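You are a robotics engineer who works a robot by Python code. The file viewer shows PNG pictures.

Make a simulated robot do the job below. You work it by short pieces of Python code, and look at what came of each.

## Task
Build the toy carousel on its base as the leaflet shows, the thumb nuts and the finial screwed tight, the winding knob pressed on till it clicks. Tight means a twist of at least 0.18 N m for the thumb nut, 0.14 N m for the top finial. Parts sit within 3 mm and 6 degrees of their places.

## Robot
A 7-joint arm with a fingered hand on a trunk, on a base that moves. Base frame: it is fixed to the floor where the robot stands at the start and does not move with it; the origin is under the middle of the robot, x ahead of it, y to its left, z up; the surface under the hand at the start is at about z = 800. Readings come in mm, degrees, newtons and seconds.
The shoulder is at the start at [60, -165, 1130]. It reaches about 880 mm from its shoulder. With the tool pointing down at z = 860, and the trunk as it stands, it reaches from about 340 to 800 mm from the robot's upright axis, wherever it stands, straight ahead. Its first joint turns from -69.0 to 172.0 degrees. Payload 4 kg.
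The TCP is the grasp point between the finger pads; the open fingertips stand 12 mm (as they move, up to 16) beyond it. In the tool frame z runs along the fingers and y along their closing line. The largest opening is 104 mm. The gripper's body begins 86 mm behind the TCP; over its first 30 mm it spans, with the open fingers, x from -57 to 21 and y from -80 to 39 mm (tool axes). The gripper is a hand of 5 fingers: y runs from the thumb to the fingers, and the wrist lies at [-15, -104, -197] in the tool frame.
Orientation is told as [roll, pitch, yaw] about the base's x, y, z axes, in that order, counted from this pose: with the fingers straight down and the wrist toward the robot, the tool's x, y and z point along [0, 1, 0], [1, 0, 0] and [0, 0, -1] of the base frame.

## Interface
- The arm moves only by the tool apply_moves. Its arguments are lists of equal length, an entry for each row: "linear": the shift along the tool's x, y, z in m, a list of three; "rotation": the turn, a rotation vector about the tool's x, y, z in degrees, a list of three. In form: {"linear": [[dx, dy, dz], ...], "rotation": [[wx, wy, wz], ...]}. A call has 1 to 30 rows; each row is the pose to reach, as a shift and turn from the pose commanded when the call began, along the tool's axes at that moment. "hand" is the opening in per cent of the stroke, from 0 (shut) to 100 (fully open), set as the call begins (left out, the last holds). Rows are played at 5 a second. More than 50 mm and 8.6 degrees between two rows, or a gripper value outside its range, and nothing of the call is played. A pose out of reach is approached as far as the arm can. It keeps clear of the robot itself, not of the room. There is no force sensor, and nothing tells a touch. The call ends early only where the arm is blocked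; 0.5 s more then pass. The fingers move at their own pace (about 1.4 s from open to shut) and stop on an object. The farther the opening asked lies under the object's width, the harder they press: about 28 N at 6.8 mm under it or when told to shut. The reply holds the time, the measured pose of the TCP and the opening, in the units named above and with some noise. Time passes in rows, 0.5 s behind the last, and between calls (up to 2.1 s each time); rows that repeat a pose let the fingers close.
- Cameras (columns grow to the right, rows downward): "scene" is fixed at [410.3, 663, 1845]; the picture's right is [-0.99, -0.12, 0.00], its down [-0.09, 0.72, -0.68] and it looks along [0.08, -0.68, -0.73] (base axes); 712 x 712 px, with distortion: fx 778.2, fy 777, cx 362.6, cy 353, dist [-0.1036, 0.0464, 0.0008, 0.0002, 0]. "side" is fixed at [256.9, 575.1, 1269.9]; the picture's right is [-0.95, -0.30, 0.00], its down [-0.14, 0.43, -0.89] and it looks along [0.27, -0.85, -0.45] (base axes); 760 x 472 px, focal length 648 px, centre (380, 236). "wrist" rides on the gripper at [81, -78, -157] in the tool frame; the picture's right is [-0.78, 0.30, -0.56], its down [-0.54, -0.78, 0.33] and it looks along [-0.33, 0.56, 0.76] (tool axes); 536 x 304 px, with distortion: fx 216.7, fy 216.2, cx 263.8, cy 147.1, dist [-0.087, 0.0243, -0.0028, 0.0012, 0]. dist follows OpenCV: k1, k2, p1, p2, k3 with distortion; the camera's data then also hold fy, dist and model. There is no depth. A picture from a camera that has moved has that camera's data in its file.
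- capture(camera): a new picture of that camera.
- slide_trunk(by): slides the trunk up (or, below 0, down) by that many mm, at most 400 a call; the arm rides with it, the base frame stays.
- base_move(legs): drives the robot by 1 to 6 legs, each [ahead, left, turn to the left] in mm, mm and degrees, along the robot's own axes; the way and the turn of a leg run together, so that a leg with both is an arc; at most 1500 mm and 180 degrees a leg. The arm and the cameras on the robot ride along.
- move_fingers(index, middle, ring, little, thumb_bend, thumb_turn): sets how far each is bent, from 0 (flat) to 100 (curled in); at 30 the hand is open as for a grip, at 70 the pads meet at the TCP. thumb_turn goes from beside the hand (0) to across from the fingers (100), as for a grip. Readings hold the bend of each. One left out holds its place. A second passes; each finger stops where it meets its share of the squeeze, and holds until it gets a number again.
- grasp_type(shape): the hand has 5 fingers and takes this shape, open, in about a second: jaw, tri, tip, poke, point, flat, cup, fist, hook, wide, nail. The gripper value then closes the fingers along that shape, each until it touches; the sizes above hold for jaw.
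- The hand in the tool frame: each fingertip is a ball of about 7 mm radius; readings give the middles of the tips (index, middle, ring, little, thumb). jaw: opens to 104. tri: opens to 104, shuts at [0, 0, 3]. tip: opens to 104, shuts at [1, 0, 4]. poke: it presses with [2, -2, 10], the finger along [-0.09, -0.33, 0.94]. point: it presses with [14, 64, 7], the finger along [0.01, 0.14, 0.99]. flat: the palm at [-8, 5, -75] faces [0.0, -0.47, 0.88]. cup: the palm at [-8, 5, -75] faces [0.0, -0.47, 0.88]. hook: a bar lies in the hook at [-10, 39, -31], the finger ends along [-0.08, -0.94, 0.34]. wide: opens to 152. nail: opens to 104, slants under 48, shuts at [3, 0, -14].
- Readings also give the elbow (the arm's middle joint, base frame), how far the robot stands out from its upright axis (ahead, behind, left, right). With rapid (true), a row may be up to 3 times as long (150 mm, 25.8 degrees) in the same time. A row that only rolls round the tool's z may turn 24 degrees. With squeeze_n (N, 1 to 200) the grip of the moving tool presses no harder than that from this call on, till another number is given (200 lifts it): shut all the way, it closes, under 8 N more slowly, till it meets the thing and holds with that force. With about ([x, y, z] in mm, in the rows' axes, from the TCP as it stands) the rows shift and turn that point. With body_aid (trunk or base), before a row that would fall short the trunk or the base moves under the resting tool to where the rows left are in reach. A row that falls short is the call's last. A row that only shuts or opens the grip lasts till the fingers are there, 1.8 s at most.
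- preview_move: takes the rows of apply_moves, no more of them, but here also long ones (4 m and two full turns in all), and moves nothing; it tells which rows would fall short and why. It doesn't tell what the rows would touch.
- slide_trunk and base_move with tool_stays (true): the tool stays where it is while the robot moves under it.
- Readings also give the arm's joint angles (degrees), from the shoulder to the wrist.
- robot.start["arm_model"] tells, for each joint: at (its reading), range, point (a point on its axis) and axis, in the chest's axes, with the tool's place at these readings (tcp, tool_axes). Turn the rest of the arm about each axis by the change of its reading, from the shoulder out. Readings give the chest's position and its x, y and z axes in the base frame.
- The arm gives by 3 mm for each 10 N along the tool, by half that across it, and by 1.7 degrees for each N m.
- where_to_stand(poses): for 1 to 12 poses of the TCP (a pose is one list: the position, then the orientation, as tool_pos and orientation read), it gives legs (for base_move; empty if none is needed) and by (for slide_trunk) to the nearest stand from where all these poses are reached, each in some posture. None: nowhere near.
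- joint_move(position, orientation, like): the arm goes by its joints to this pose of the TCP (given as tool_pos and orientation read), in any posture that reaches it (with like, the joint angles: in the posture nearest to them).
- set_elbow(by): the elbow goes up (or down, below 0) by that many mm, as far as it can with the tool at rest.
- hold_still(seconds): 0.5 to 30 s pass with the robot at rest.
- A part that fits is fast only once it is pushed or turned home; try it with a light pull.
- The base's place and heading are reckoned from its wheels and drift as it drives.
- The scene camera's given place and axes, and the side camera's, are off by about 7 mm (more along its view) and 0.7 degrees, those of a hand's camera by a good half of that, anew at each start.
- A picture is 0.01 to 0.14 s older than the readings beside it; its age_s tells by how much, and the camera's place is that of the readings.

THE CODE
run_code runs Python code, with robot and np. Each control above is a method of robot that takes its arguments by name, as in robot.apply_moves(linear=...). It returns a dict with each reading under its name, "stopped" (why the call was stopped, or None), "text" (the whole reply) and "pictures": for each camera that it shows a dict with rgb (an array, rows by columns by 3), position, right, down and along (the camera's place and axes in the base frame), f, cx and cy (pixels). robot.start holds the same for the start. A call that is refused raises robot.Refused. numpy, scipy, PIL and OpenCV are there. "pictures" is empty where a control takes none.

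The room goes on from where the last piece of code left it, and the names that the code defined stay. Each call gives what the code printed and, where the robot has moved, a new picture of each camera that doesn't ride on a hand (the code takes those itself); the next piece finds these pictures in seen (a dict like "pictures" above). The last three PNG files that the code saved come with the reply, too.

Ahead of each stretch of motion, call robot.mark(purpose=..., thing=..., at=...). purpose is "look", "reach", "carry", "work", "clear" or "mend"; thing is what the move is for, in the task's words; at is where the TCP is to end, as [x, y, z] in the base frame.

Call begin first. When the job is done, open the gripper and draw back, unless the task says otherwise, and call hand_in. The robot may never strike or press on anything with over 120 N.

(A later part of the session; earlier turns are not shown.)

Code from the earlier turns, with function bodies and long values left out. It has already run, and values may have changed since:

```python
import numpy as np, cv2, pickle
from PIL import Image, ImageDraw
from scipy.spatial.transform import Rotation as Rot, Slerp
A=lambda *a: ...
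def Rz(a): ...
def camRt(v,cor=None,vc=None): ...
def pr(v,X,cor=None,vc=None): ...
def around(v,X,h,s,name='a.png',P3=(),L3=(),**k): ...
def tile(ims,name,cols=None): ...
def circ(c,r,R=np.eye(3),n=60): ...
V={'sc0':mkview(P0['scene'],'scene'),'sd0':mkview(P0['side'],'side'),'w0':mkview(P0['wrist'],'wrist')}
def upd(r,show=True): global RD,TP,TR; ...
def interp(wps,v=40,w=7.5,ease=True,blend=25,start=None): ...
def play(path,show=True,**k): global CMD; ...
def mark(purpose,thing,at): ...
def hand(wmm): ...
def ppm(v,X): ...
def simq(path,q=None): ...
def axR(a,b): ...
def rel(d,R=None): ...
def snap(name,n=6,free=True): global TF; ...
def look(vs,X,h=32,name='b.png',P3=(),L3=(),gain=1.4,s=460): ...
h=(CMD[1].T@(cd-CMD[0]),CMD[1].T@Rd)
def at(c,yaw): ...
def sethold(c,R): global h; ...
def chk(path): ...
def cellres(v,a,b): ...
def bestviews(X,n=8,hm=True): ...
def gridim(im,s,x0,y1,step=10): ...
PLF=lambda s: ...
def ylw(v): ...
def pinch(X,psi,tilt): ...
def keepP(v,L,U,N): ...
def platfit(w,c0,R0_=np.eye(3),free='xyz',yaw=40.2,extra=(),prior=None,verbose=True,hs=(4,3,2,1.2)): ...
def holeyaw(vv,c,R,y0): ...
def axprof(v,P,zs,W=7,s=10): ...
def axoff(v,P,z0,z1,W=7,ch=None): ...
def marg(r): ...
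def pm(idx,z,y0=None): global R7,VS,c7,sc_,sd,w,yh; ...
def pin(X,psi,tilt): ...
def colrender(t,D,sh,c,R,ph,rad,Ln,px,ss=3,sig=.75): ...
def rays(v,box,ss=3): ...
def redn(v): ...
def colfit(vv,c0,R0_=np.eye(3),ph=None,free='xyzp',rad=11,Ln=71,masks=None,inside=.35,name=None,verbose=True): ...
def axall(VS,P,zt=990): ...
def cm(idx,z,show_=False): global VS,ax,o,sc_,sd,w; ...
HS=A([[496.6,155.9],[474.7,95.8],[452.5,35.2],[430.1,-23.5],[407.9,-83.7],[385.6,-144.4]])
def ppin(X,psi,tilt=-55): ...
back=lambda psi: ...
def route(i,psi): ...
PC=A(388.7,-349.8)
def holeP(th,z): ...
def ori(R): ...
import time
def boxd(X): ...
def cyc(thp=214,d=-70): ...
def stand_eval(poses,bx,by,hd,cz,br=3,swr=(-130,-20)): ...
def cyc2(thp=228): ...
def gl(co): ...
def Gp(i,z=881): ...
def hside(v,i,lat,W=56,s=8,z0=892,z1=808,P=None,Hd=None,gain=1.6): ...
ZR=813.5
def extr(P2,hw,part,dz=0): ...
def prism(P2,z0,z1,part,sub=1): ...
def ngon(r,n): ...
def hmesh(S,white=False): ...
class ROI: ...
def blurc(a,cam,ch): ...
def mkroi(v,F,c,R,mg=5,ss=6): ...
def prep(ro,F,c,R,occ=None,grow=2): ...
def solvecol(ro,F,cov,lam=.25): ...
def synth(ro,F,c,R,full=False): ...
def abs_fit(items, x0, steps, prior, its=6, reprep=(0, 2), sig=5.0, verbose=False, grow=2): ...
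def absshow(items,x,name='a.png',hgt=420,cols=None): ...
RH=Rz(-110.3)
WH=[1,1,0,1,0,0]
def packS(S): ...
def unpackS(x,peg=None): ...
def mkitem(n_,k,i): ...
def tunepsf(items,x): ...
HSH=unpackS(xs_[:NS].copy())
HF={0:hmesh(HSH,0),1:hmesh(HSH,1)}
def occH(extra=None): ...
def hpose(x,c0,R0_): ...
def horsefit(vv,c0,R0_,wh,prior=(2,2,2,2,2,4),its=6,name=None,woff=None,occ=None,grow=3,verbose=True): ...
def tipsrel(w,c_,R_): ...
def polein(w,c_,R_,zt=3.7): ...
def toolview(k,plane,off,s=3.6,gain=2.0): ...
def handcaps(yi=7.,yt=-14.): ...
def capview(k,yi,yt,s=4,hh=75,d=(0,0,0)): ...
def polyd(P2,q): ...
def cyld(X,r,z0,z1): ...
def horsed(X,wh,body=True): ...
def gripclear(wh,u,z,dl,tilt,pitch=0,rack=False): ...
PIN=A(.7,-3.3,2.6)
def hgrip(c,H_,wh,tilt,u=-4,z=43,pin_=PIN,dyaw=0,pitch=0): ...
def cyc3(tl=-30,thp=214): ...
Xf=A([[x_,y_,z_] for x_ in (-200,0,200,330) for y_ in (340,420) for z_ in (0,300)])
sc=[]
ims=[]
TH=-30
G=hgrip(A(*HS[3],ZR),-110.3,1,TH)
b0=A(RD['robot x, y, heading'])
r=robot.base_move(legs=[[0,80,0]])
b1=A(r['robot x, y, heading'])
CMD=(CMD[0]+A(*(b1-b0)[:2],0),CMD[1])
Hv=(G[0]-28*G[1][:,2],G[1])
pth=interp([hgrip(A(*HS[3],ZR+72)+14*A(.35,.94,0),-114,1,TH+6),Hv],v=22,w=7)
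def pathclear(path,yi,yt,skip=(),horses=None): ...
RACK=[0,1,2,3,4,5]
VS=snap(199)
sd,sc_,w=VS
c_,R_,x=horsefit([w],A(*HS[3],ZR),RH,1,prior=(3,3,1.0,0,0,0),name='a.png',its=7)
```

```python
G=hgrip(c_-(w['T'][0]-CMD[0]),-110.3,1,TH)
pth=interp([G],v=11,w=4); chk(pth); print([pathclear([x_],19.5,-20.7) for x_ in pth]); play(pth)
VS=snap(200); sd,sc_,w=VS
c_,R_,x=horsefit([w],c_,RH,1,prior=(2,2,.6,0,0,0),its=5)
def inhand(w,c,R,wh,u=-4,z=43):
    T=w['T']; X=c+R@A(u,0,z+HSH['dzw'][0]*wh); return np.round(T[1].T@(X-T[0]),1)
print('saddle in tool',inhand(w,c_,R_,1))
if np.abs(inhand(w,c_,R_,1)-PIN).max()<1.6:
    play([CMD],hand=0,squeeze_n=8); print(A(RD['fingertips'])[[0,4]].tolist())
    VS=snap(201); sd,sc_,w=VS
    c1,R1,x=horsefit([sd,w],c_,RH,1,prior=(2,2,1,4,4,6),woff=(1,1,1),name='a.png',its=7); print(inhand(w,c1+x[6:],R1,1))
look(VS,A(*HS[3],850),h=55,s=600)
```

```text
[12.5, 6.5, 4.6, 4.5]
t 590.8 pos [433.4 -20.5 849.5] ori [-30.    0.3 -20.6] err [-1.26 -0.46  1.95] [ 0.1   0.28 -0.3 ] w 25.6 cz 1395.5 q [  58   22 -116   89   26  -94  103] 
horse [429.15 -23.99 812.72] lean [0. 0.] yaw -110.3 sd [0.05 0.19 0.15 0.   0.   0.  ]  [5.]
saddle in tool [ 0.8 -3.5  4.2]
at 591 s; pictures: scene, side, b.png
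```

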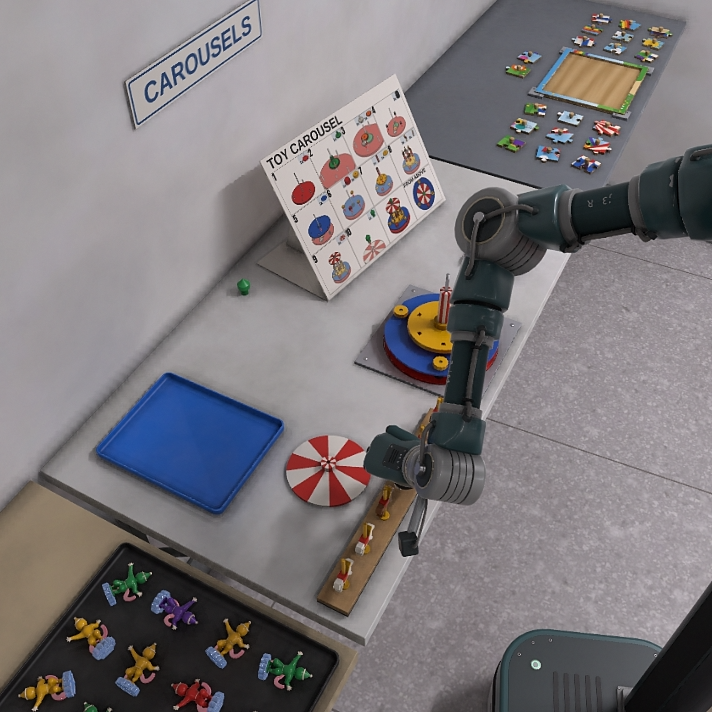

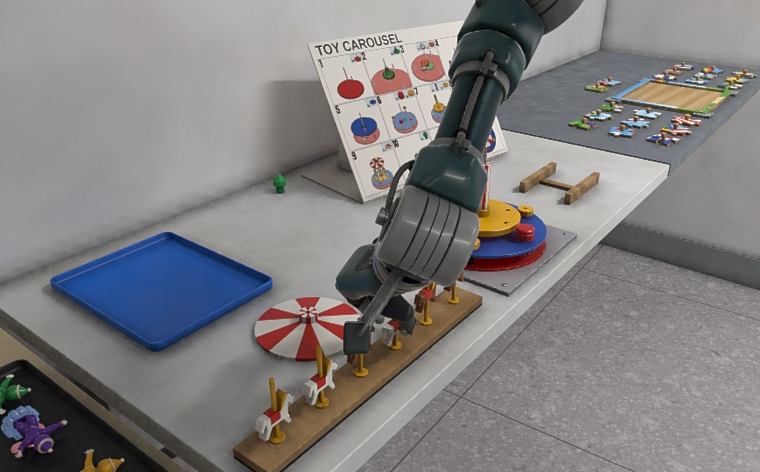

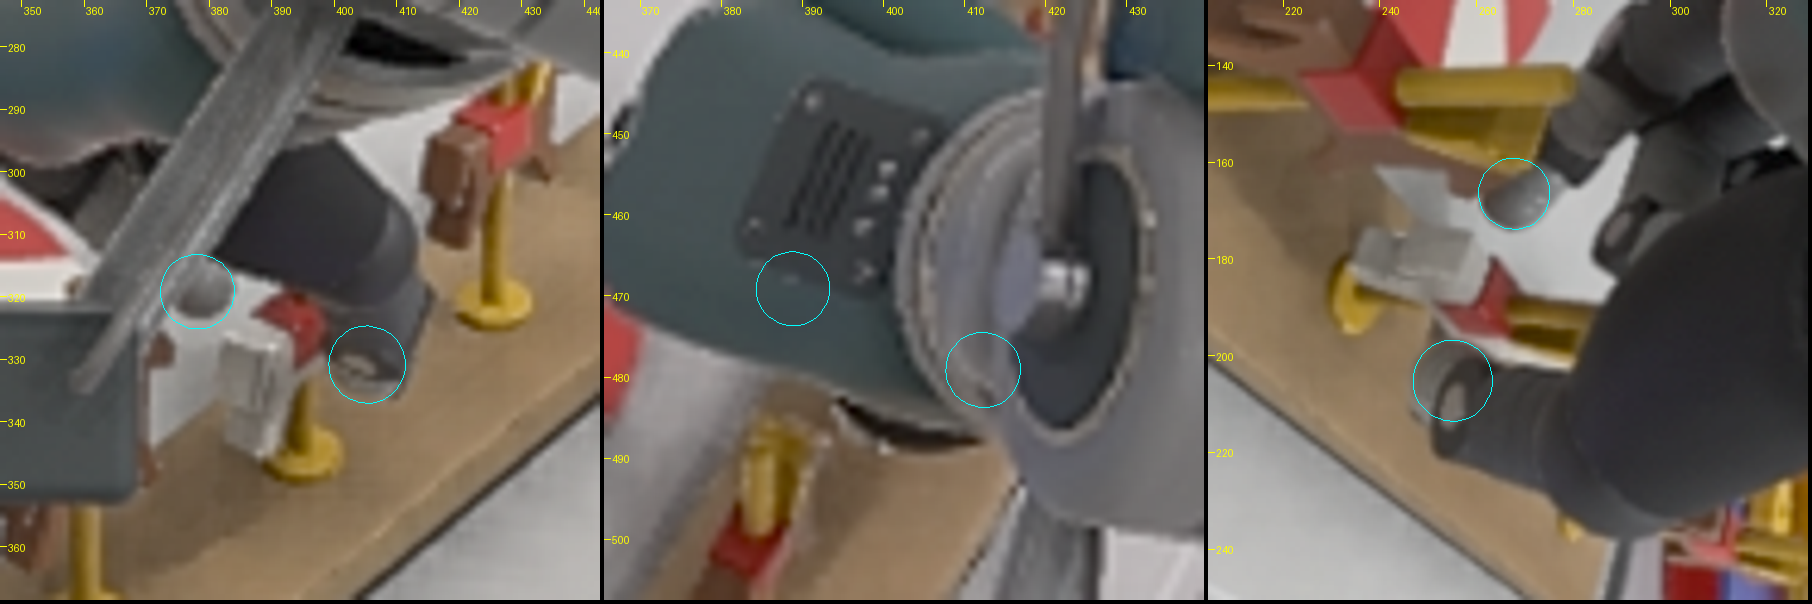

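```python
T1=(CMD[0]+1.5*CMD[1][:,2],CMD[1])
play([T1,T1],hand=0,squeeze_n=8); print(A(RD['fingertips'])[[0,4]].tolist())
VS=snap(201); sd,sc_,w=VS
c1,R1,x=horsefit([sd,w],A(*HS[3],ZR),RH,1,prior=(2,2,1,4,4,6),woff=(1,1,1),name='a.png',its=7); print(inhand(w,c1+x[6:],R1,1))
look(VS,A(*HS[3],850),h=55,s=600)
```

```text
t 591.7 pos [432.9 -21.3 847.2] ori [-30.    0.3 -20.6] err [-1.5  -0.56  0.95] [ 0.1   0.28 -0.3 ] w 9.4 cz 1394.8 q [  58   22 -116   89   26  -94  103] 
[[1.1, 10.1, 3.7], [-0.2, -15.6, 3.0]]
horse [429.72 -24.13 814.2 ] lean [-0.53  1.03] yaw -111.1 sd [0.16 0.33 0.23 0.14 0.29 0.34] woff [-0.92  1.23 -0.85] [4.9 4.6]
[ 1.8 -4.8  1.8]
at 592 s; pictures: scene, side, a.png, b.png
```

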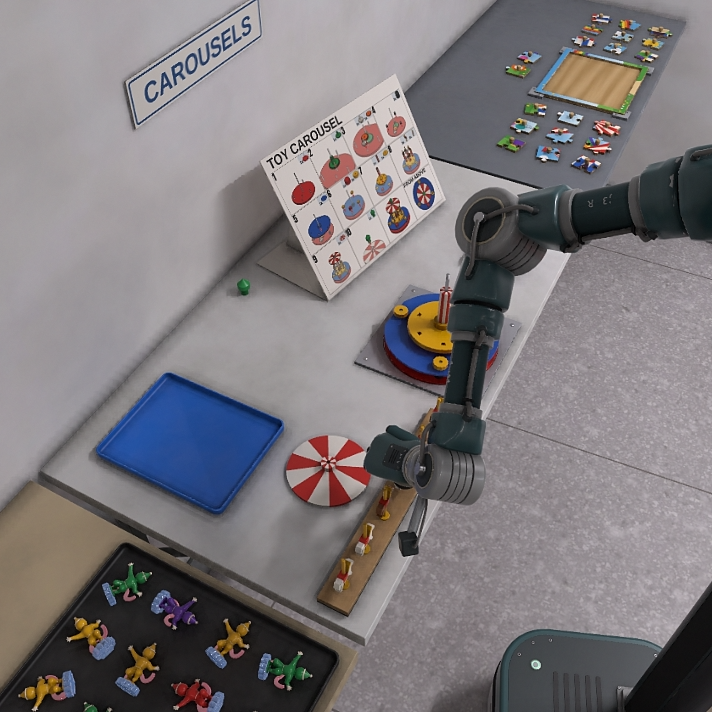

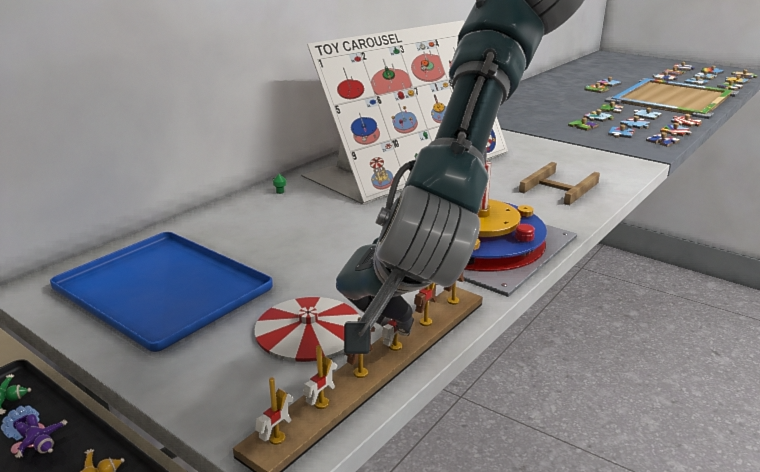

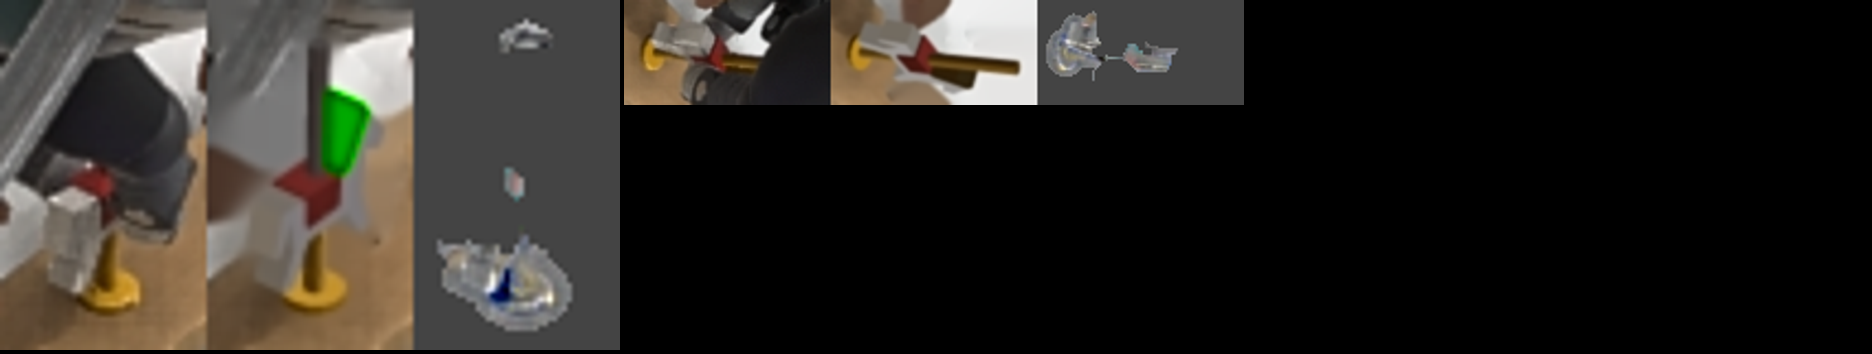

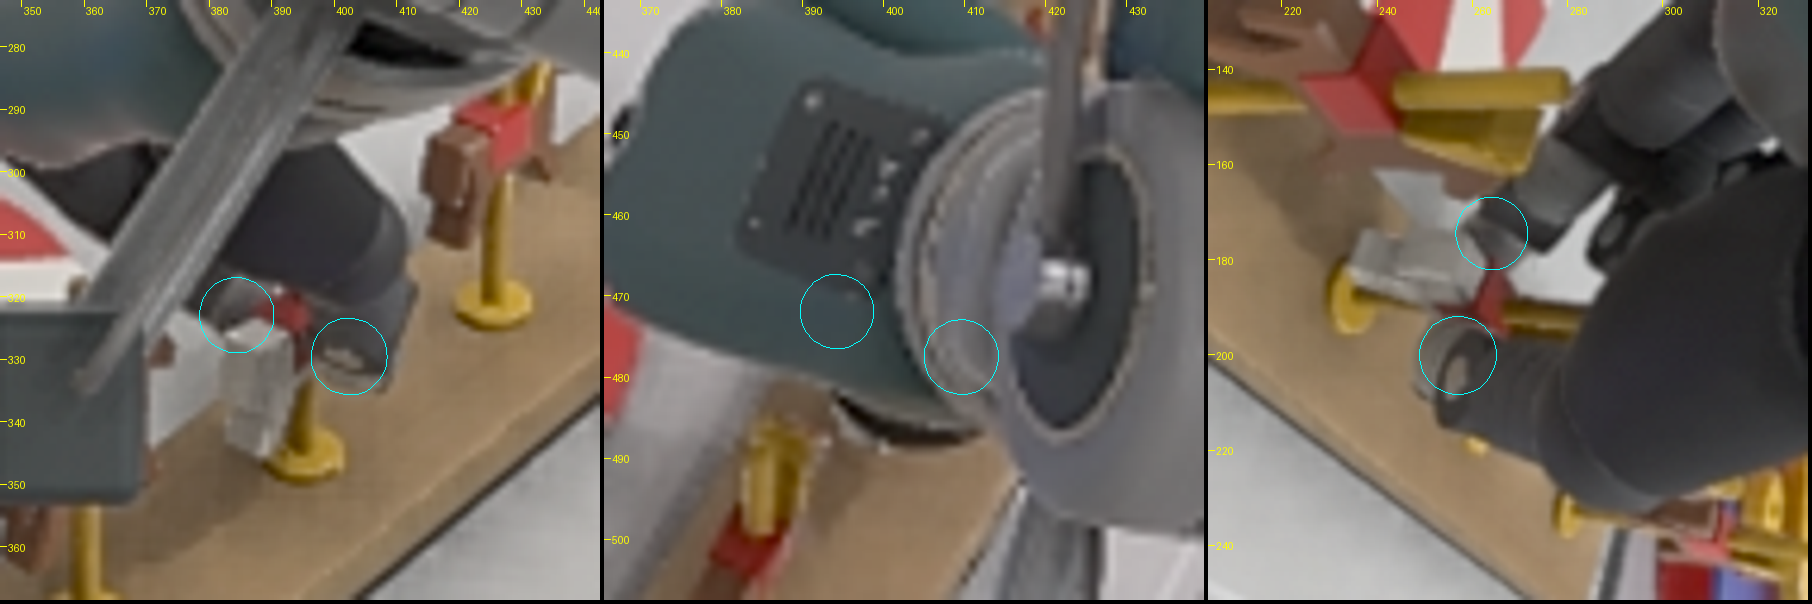

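```python
play([CMD],hand=0,squeeze_n=8); print(A(RD['fingertips'])[[0,4]].tolist())
VS=snap(202); sd,sc_,w=VS
c1,R1,x=horsefit([sd,w],c1,R1,1,prior=(2,2,1,4,4,6),woff=(1,1,1),its=5); print(inhand(w,c1+x[6:],R1,1))
if np.degrees(np.arccos(R1[2,2]))<3:
    mark('carry','horse',hgrip(holeP(214.3,850.7),304.3,1,TH)[0])
    play([rel((0,0,s_)) for s_ in (2,6,12,20,26)]); print(A(RD['fingertips'])[[0,4]].tolist())
    VS=snap(203); sd,sc_,w=VS
look(VS,A(*HS[3],855),h=55,s=600)
```

```text
t 592.8 pos [433.4 -21.2 845.7] ori [-30.    0.3 -20.6] err [-1.   -0.46 -0.55] [ 0.1   0.28 -0.3 ] w 7.0 cz 1394.7 q [  58   22 -116   89   26  -94  103] 
[[2.3, 6.4, 4.1], [-0.1, -15.7, 2.9]]
horse [429.81 -24.04 814.11] lean [-0.76  1.24] yaw -108.0 sd [0.16 0.39 0.28 0.11 0.25 0.28] woff [-0.2   1.27 -0.33] [5.1 4. ]
[ 1.7 -4.2  0.8]
t 594.3 pos [431.8 -21.3 872.5] ori [-30.    0.3 -20.7] err [-2.6  -0.56  0.25] [ 0.11  0.28 -0.4 ] w 6.7 cz 1398.4 q [  60   24 -115   93   27  -96  103] 
[[2.3, 6.4, 4.1], [-0.1, -15.7, 2.9]]
at 594 s; pictures: scene, side, b.png
```

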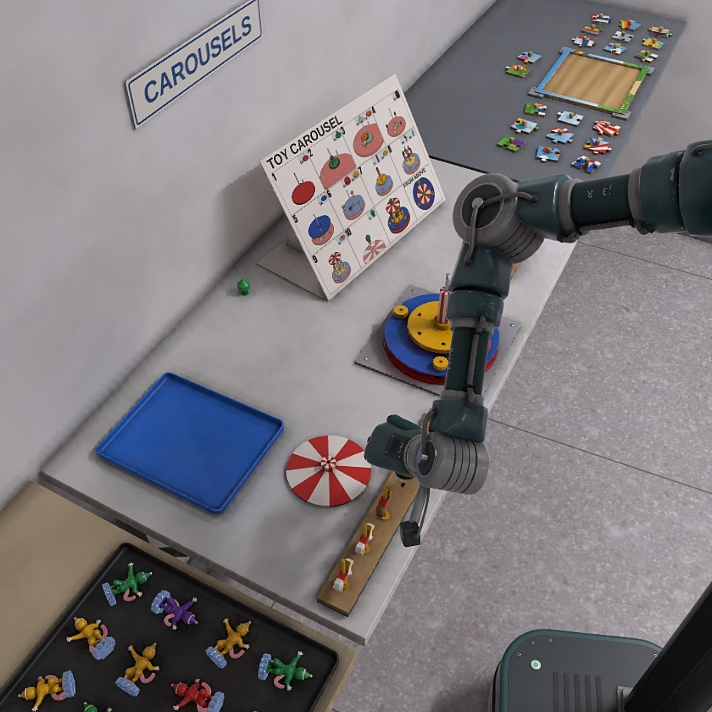

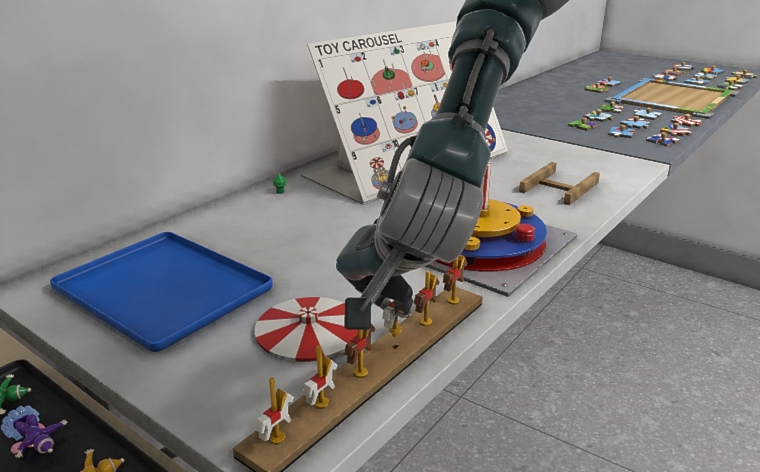

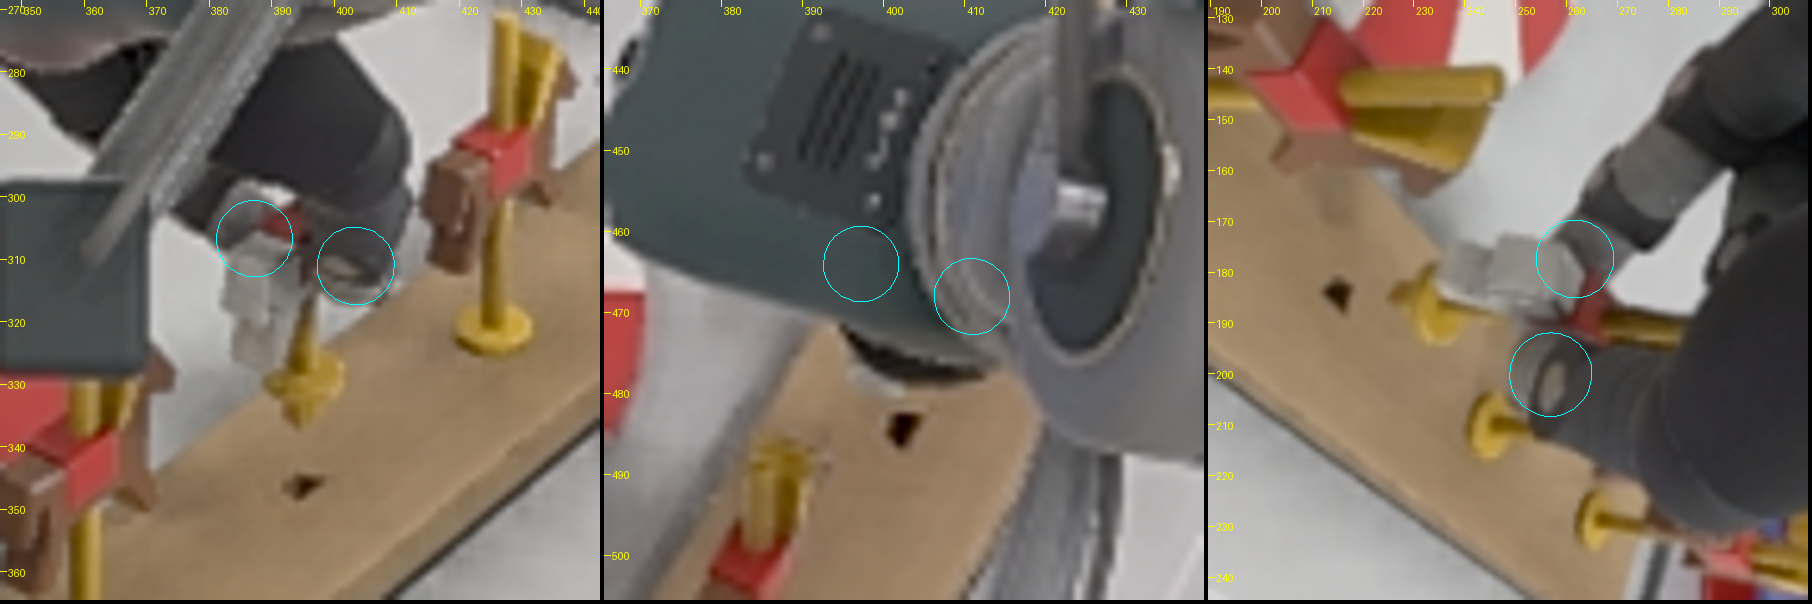

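```python
def pegmesh(pg):
    a,b,y0_,y1_,L1,L2,k=pg; P2=np.array([(-a,y0_),(a,y0_),(b,y1_),(-b,y1_)]); F=prism(P2,-L1,0,6)[2:]; cen=A(0,(y0_+y1_)/2); Q2=cen+(P2-cen)*k
    T_=np.c_[P2,np.full(4,-L1)]; B=np.c_[Q2,np.full(4,-L2)]; F.append((B,A(0,0,-1.),6))
    for i in range(4):
        j=(i+1)%4; q=np.array([B[i],B[j],T_[j],T_[i]]); n=np.cross(q[1]-q[0],q[3]-q[0]); F.append((q,n/np.linalg.norm(n),6))
    return F
def capmask(ro,X0,grow=1.5):
    # pixels where the capsule hand lies in front of the point X0
    v=ro.v; T=v['T']; tp=v['tips']; C_=handcaps(max(tp[0][1],6),min(tp[4][1],-14)); X=C_[:,:3]@T[1].T+T[0]; t=camRt(v)[1]; U=pr(v,X)-ro.box[:2]; m=np.zeros((ro.H,ro.W),np.uint8); d0=np.linalg.norm(X0-t); k=ppm(v,X0)*d0
    for x_,u,c_ in zip(X,U,C_):
        d=np.linalg.norm(x_-t)
        if d<d0+(2 if c_[4]<2 else -4): cv2.circle(m,(int(u[0]*16),int(u[1]*16)),int(((c_[3]+grow)*k/d+.8)*16),1,-1,8,4)
    return m>0
def occHeld(X0,extra=None):
    def f(ro):
        v=ro.v; b=ro.box; yy,xx=np.mgrid[b[1]:b[3],b[0]:b[2]]; im=ro.im; M=capmask(ro,X0); near=cv2.dilate(capmask(ro,X0+(X0-camRt(v)[1])*.6,3).astype(np.uint8),np.ones((3,3)))>0
        grey=(np.hypot(im[...,1]-127.5,im[...,2]-127.5)<7)&(im[...,0]<92)
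        M|=cv2.dilate((near&grey).astype(np.uint8),np.ones((3,3)))>0
        return M if extra is None else M|extra(ro,xx,yy)
    return f
c0=c1+A(0,0,26); X0=c0+A(0,0,31); oc=occHeld(X0,lambda ro,xx,yy:(yy<297)&(ro.v['cam']=='side'))
c2,R2,x=horsefit([sd,w],c0,R1,1,prior=(2,2,1.5,5,5,6),woff=(1,1,1),its=7,occ=oc); wo=x[6:].copy(); print(inhand(w,c2+wo,R2,1))
pg0=A(4.2,2.3,-2.7,2.7,4.5,8,.45); items=[]
for v in (sd,w):
    fn=lambda x,v=v:(HF[1]+pegmesh(x),c2+(wo if v is w else 0),R2); items.append((mkroi(v,*fn(pg0),6),fn,list(range(7)),oc))
pg,sd_,rm=abs_fit(items,pg0,A(.3,.3,.3,.3,.4,.4,.1),(pg0,A(.6,.6,.4,.4,2,2,.3)),its=7,reprep=(0,2,4),grow=3); print(np.round(pg,2),np.round(sd_,2)); absshow(items,pg,cols=2)
tile([around(v,c2,int(16*ppm(v,c2))+1,450/(2*int(16*ppm(v,c2))+2),ret=True,gain=1.3) for v in (sd,w)]+[around(sc_,A(*HS[3],ZR),12,450/24,ret=True,gain=1.3)],'b.png')
```

```text
horse [429.45 -22.76 839.39] lean [-1.01  0.28] yaw -107.6 sd [0.14 0.38 0.3  0.14 0.26 0.24] woff [-0.33  1.03  0.39] [4.5 4.1]
[ 2.3 -4.6  0.4]
[ 4.18  2.53 -2.75  2.62  4.52  8.71  0.97] [0.29 0.35 0.18 0.26 0.6  0.37 0.1 ]
at 594 s; pictures: a.png, b.png
```

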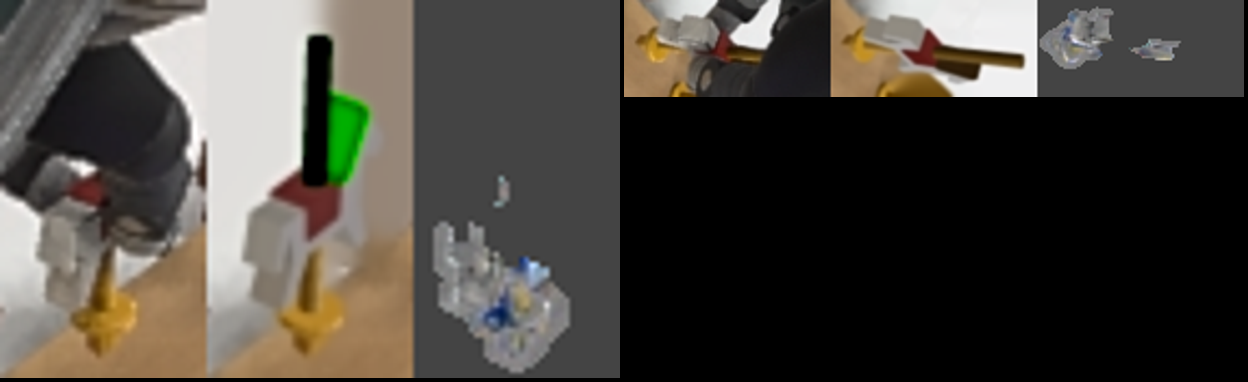

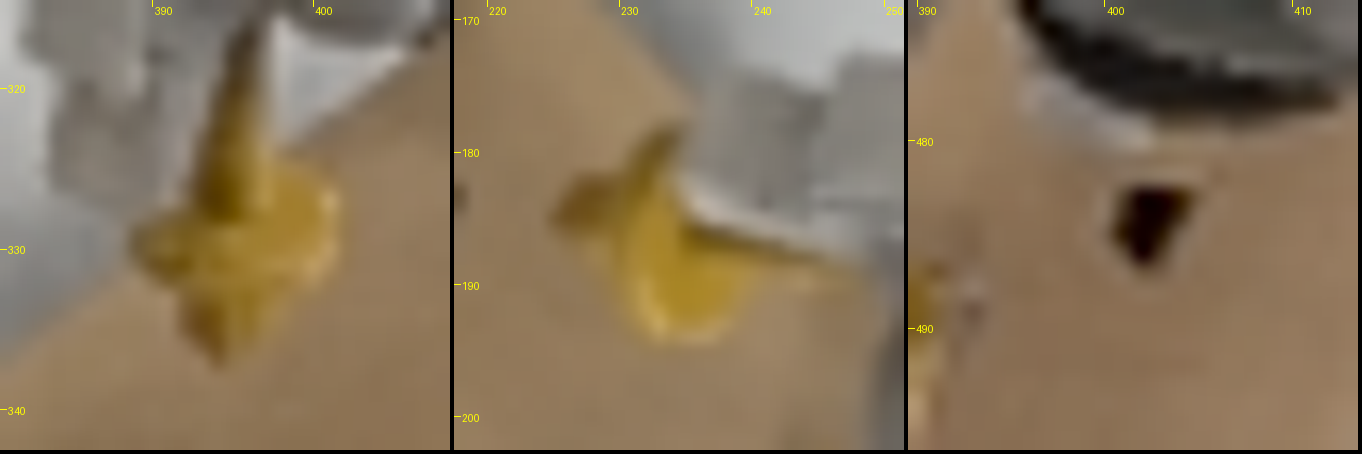

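```python
PG=A(4.2,2.45,-2.7,2.65,4.5,8.6,1.); HF={wh:hmesh(HSH,wh)+prism([(-4.2,-2.7),(4.2,-2.7),(2.45,2.65),(-2.45,2.65)],-8.6,0,6)[1:] for wh in (0,1)}
def holemesh(hp):
    a,b,y0_,y1_=hp; P2=np.array([(-a,y0_),(a,y0_),(b,y1_),(-b,y1_)]); F=prism(P2,-9,0,7)
    return [(F[1][0],A(0,0,1.),8)]+[(q,-n,7) for q,n,_ in F[2:]]+[(F[0][0],A(0,0,-1.),9)]
class HROI(ROI):
    def label(s,F,c,R):
        lab=ROI.label(s,F,c,R); u=(pr(s.v,F[-1][0]@R.T+c)-s.box[:2]+.5)*s.ss-.5; m=np.zeros(s.sh,np.uint8); cv2.fillPoly(m,[np.round(u*16).astype(np.int32)],1,8,4); lab[(m>0)&(lab<0)]=0; lab[m==0]=-1; return lab
def holeroi(v,c,R,hp,mg=6):
    U=pr(v,holemesh(hp)[-1][0]@R.T+c); H_,W_=v['rgb'].shape[:2]; b=np.array([int(U[:,0].min())-mg,int(U[:,1].min())-mg,int(U[:,0].max())+mg+1,int(U[:,1].max())+mg+1])
    return HROI(v,b,10) if b[0]>=0 and b[1]>=0 and b[2]<=W_ and b[3]<=H_ else None
def notyellow(ro):
    im=ro.im; cb=127.5-im[...,2]; bad=(cb<.16*im[...,0])&(im[...,0]>45)|(im[...,1]-127.5>1.3*np.maximum(cb,0)+12)
    return cv2.dilate(bad.astype(np.uint8),np.ones((3,3)))>0
ZP=850.7; HP0=A(4.7,2.8,-3.1,3.1)
def hpose_(pc,th,r=48.): return pc+A(r*np.cos(np.radians(th)),r*np.sin(np.radians(th)),0),Rz(th+90)
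def holevis(v,X,slots=(),pc=None,held=None):
    t=camRt(v)[1]; d=t-X; d/=np.linalg.norm(d); S_=X+np.arange(4,130,1.5)[:,None]*d; pc=A(*PC,ZP) if pc is None else pc; mg=5.5
    m=np.minimum(cyld(S_-pc,11,0,84),cyld(S_-pc,16,0,12)).min()
    for th,wh in slots: c,R=hpose_(pc,th); m=min(m,horsed((S_-c)@R,wh).min()-1)
    if held is not None: c,R,wh=held; Y=(S_-c)@R; m=min(m,horsed(Y,wh).min()-1,cyld(Y,4.5,-8.6,0).min()+1.5)
    if 'T' in v:
        C_=handcaps(max(v['tips'][0][1],6),min(v['tips'][4][1],-14)); Xc=C_[:,:3]@v['T'][1].T+v['T'][0]-X; s_=np.clip(Xc@d,0,np.linalg.norm(t-X)-20); m=min(m,(np.linalg.norm(Xc-s_[:,None]*d,axis=1)-C_[:,3]).min()-2)
    return m>mg
ks=['w193','w192','w183','sd194','sc194','sd182','sc182','sd193']; items=[]; pc0=A(388.7,-349.7,ZP)
x0=np.r_[HP0,48,34.3,np.zeros(3*len(ks))]
for n_,k in enumerate(ks):
    for j in range(6):
        fn=lambda x,j=j,n_=n_:(holemesh(x[:4]),*hpose_(pc0+x[6+3*n_:9+3*n_],x[5]+60*j,x[4])); F,c,R=fn(x0)
        if holevis(V[k],c) and (camRt(V[k])[0].T@(c-camRt(V[k])[1]))[2]>40:
            ro=holeroi(V[k],c,R,HP0)
            if ro is not None and notyellow(ro).mean()<.45: items.append((ro,fn,[0,1,2,3,5,6+3*n_,7+3*n_,8+3*n_],notyellow))
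print(len(items)); t0=time.time()
x,sd_,rm=abs_fit(items,x0,np.r_[np.full(5,.3),.35,np.full(3*len(ks),.3)],(x0,np.r_[1,1,1,1,.01,2,np.tile([1,1,.5],len(ks))]),its=7,reprep=(0,2,4),grow=2)
print(time.time()-t0,np.round(x[:6],2),np.round(sd_[:6],2)); print(dict(zip(ks,np.round(x[6:].reshape(-1,3),2).tolist()))); absshow(items[:24],x,hgt=130,cols=4)
```

```text
34
20.459649324417114 [ 4.24  2.49 -2.66  2.79 48.   34.42] [0.08 0.09 0.04 0.05 0.01 0.04]
{'w193': [1.31, 0.08, 0.81], 'w192': [-0.01, -0.09, 0.9], 'w183': [0.0, 0.0, 0.0], 'sd194': [0.09, -0.01, 0.81], 'sc194': [-0.06, -0.57, -0.04], 'sd182': [0.26, -0.47, 0.69], 'sc182': [-0.2, -0.55, 0.11], 'sd193': [0.3, -0.55, 0.53]}
at 594 s; pictures: none, as the robot has not moved
```

```python
HPH=x[:4].copy(); absshow(items[:20],x,name='c.png',hgt=140,cols=4); import os; print(os.path.getsize('c.png'),Image.open('c.png').size)
```

```text
494163 (2256, 720)
at 594 s; pictures: none, as the robot has not moved
```

View /tmp/c.png

```text
The path /tmp/c.png does not exist. Please provide a valid path.
```

```python
absshow(items[:21],x,name='a.png',hgt=130,cols=3); print(os.getcwd(),Image.open('a.png').size)
```

```text
/workdir/runs/start0 (1572, 938)
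at 594 s; pictures: a.png
```

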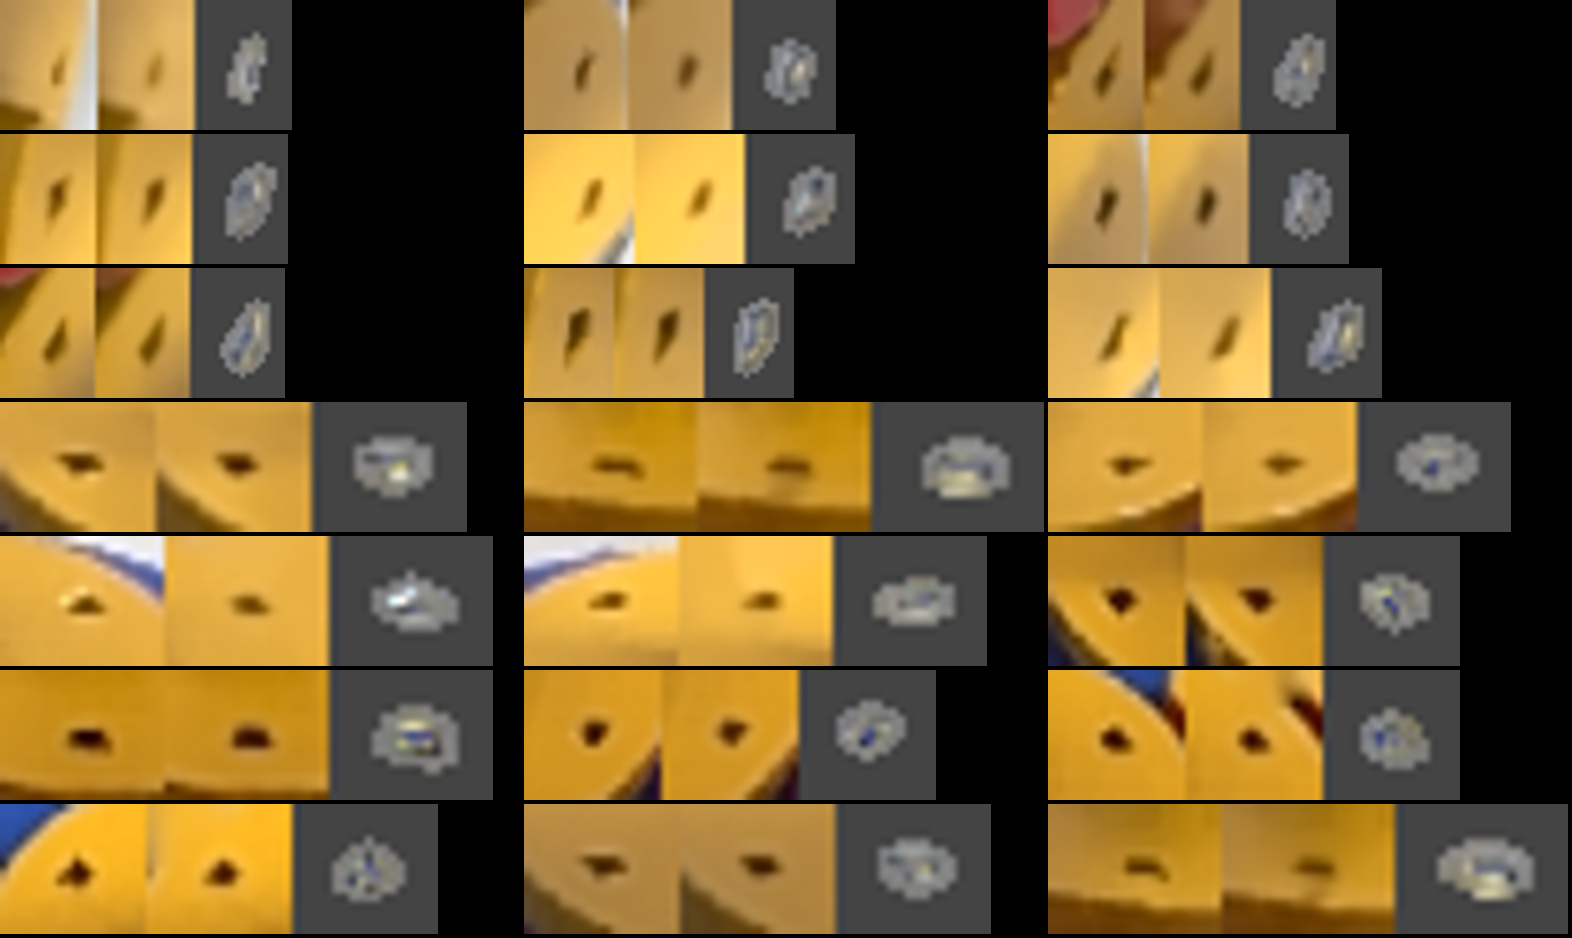

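```python
PC=A(388.75,-350.0); THP=214.4; SLOTS=[]; RACK=[0,1,2,4,5]
sethold(c2+wo-(w['T'][0]-CMD[0]),R2)
def atH(th,dz,dr=0,dt=0,lean=0):
    c,R=hpose_(A(*PC,ZP),th,48+dr); Rl=R@Rot.from_euler('x',-lean,degrees=True).as_matrix(); tip=c+R@A(dt,0,0)+A(0,0,dz); Rt=Rl@h[1].T; return (tip+Rl@A(0,0,8.6)-Rt@h[0],Rt)
def carclear(path,yi=7,yt=-14,slots=None,held=None):
    C_=handcaps(yi,yt); out=[]; pc=A(*PC,ZP); slots=SLOTS if slots is None else slots
    for p_,R_ in path:
        X=np.c_[C_[:,:3]@R_.T+p_,C_[:,3]]; X=np.vstack([X,np.r_[p_+R_@A(81,-78,-157),28]])
        if held is not None:
            Y=np.vstack([f[0] for f in HF[held]]); X=np.vstack([X,np.c_[(Y@h[1].T+h[0])@R_.T+p_,np.zeros(len(Y))]])
        P_,r=X[:,:3],X[:,3]; m=np.minimum.reduce([cyld(P_-pc,11,0,84),cyld(P_-pc,3,0,122.5),cyld(P_-pc,62.3,-9,0),cyld(P_-A(314.3,-317,0),18,800,852.5),cyld(P_-pc,106,-50,-5)])
        for th,wh in slots: c,R=hpose_(pc,th); m=np.minimum(m,horsed((P_-c)@R,wh))
        for i in RACK:
            if np.hypot(*(p_[:2]-HS[i]))<260: m=np.minimum(m,horsed((P_-A(*HS[i],ZR))@RH,WH[i]))
        out.append(round(float((m-r).min())))
    return out
def carry(i,th,dz=6):
    c0=A(*HS[i],0); return interp([at(c0+A(-6,2,897),-108),at(A(345,-215,915),-85),atH(th,48,14),atH(th,22,0),atH(th,dz)],v=32,w=6,blend=18)
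pth=carry(3,THP); chk(pth); print(len(pth),carclear(pth,held=1),marg(simq(pth)))
```

```text
17 [21, 38, 36, 14, 13, 20, 16, 36, 60, 62, 58, 43, 29, 19, 24, 6, 4] (array([ 79,  48,   0,  19, 102,  15,  60]), np.float64(0.03), array([  79,   84, -147,   96,  -62,  -26,  112]))
at 594 s; pictures: scene, side
```

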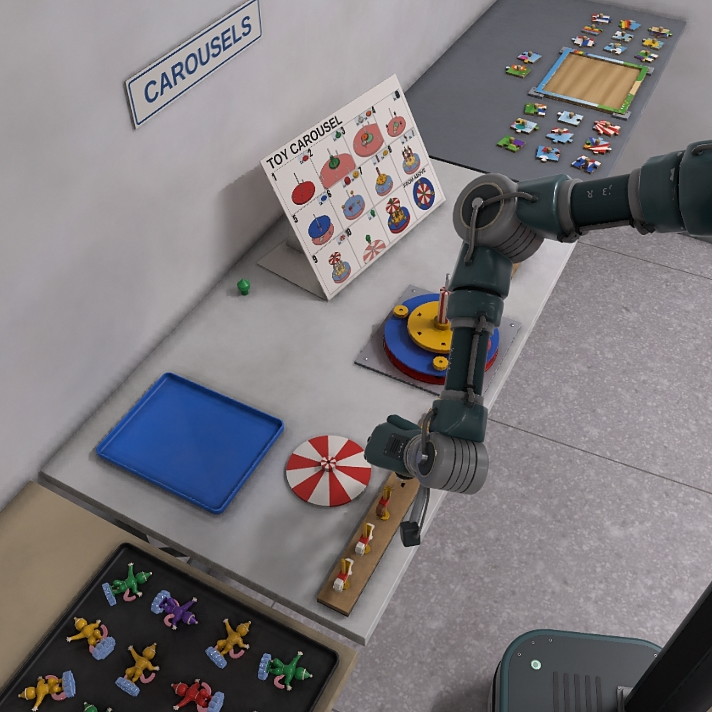

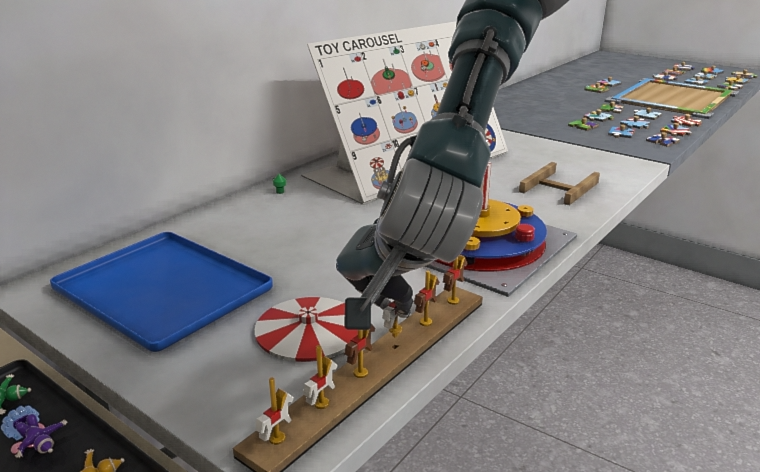

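```python
pth=interp([at(A(*HS[3],0)+A(-6,2,899),-108),at(A(345,-215,917),-85),atH(THP,48,16),atH(THP,24,2),atH(THP,7,2)],v=32,w=6,blend=18); chk(pth)
play(pth); print(RD['elbow'])
VS=snap(204); sd,sc_,w=VS
cp=CMD[0]+CMD[1]@h[0]; Rp=CMD[1]@h[1]
look(VS,cp+A(0,0,20),h=55,s=600,L3=[circ(cp,7.7,Rp)]+[np.vstack([q,q[:1]]) for q in [holemesh(HPH)[-1][0]@hpose_(A(*PC,ZP),THP)[1].T+hpose_(A(*PC,ZP),THP)[0]]])
```

```text
t 598.6 pos [ 347.1 -373.2  900.5] ori [-30.    1.4  31.6] err [-3.02  0.86  1.59] [-0.11  0.35 -0.08] w 6.1 cz 1395.5 q [  58   88 -122   98  -58  -23  104] 
[78.6, -383.0, 1368.1]
at 599 s; pictures: scene, side, b.png
```

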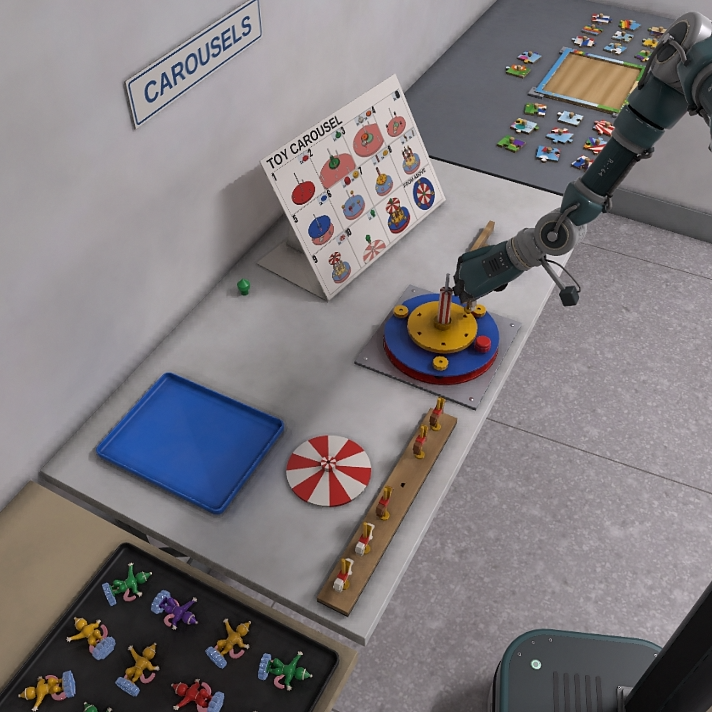

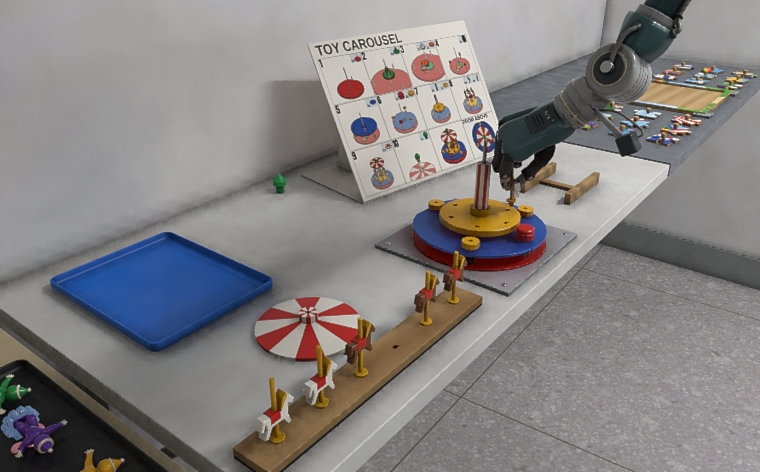

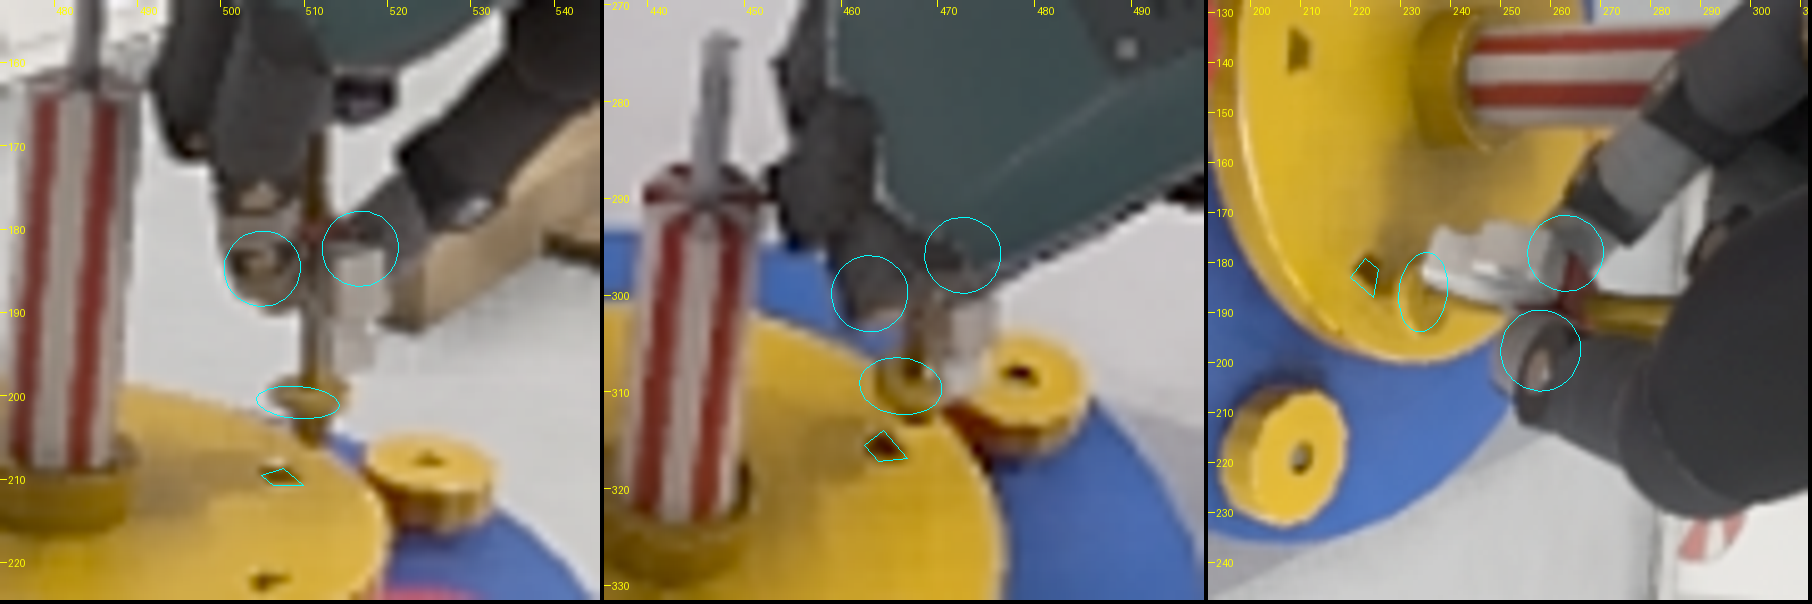

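```python
OFF={'side':A(.15,-.1,.7),'scene':A(-.15,-.25,0),'wrist':A(0,0,0)}
def platholes(VS,th0,held=None,sdyaw=1.5,its=6,name=None):
    pc0=A(*PC,ZP); items=[]; F=holemesh(HPH); x0=np.r_[th0,np.concatenate([OFF[v['cam']] for v in VS]),0,0]; nv=len(VS); cnt=[]
    for n_,v in enumerate(VS):
        k=0
        for j in range(6):
            if any(abs((th0+60*j-s_[0]+180)%360-180)<25 for s_ in SLOTS): continue
            fn=lambda x,j=j,n_=n_:(F,*hpose_(pc0+x[1+3*n_:4+3*n_]+A(x[-2],x[-1],0),x[0]+60*j)); _,c,R=fn(x0)
            if holevis(v,c,SLOTS,held=held) and (camRt(v)[0].T@(c-camRt(v)[1]))[2]>40:
                ro=holeroi(v,c,R,HPH)
                if ro is not None and notyellow(ro).mean()<.4: items.append((ro,fn,[0,1+3*n_,2+3*n_,3+3*n_,3*nv+1,3*nv+2],notyellow)); k+=1
        cnt.append(k)
    sp=np.r_[sdyaw,np.concatenate([[1.2,1.2,1.] if v['cam']=='wrist' else [.15,.15,.15] for v in VS]),.6,.6]
    x,sd_,rm=abs_fit(items,x0,np.r_[.35,np.full(3*nv+2,.3)],(x0,sp),its=its,reprep=(0,2,4),grow=2)
    if name: absshow(items,x,name,hgt=130,cols=3)
    off={v['cam']:x[1+3*n_:4+3*n_]+A(x[-2],x[-1],0) for n_,v in enumerate(VS)}
    print('holes',cnt,'yaw %.2f+-%.2f'%(x[0],sd_[0]),'shift',np.round(x[-2:],2),'woff',np.round(off.get('wrist',0),2)); return x[0],off
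def heldfit(VS,off,c0,R0_,wh,prior=(2,2,1.5,3,3,4),its=6,name=None,grow=3,extra=None):
    F=HF[wh]; piv=A(0,0,20); items=[]; X0=c0+A(0,0,43-11.8*wh)
    def pose(x): R=axR(-x[4],x[3])@Rz(x[5])@R0_; return c0+R0_@piv+x[:3]-R@piv,R
    def ex(ro,xx,yy):
        t,D,_=rays(ro.v,ro.box,1); pc=A(*PC,ZP)+off[ro.v['cam']]; d0=np.linalg.norm(X0-t); m=np.zeros(len(D),bool)
        if SLOTS:
            for s_ in np.arange(d0-125,d0-22,3):
                P_=t+s_*D
                for th,w_ in SLOTS:
                    c,R=hpose_(pc,th); Y=(P_-c)@R; k=(np.abs(Y[:,1])<10)&(np.abs(Y[:,0])<26)&(Y[:,2]>-3)&(Y[:,2]<77)
                    if k.any(): m[k]|=horsed(Y[k],w_)<3
        m=m.reshape(xx.shape); return m if extra is None else m|extra(ro,xx,yy)
    oc=occHeld(X0,ex)
    for v in VS:
        fn=lambda x,o_=off[v['cam']]:(F,pose(x)[0]+o_,pose(x)[1]); ro=mkroi(v,*fn(np.zeros(6)),7); M=oc(ro); items.append((ro,fn,list(range(6)),lambda ro,M=M:M))
    x,sd_,rm=abs_fit(items,np.zeros(6),A(.35,.35,.35,.7,.7,1.5),(np.zeros(6),A(*prior)),its=its,reprep=(0,2,4) if its>5 else (0,2),grow=grow); c,R=pose(x)
    if name: absshow(items,x,name)
    return c,R,sd_,rm
def report(c,R,th):
    ch,Rh=hpose_(A(*PC,ZP),th); tip=Rh.T@(c-8.6*R[:,2]-ch); Rr=Rh.T@R
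    e=dict(fwd=tip[0],inw=tip[1],up=tip[2],lf=np.degrees(Rr[0,2]),li=np.degrees(Rr[1,2]),yaw=np.degrees(np.arctan2(Rr[1,0],Rr[0,0]))); print('tip',{k:round(float(v_),2) for k,v_ in e.items()}); return e
t0=time.time(); cp=cp+A(-2,0,1)
THP,off=platholes(VS,THP,held=(cp,Rp,1),name='c.png')
cH,RH_,sd_,rm=heldfit(VS,off,cp,Rp,1,its=7,name='a.png'); print(np.round(cH,2),np.round(sd_,2),np.round(rm,1),time.time()-t0); e=report(cH,RH_,THP)
```

```text
holes [5, 5, 3] yaw 214.63+-0.07 shift [-0.02  0.02] woff [-0.15  1.46  1.38]
[ 345.28 -379.37  866.14] [0.1  0.09 0.11 0.21 0.18 0.3 ] [ 8.1 12.9  5.4] 12.068773984909058
tip {'fwd': -0.42, 'inw': -4.79, 'up': 6.85, 'lf': -0.78, 'li': 2.24, 'yaw': -1.87}
at 599 s; pictures: c.png, a.png
```

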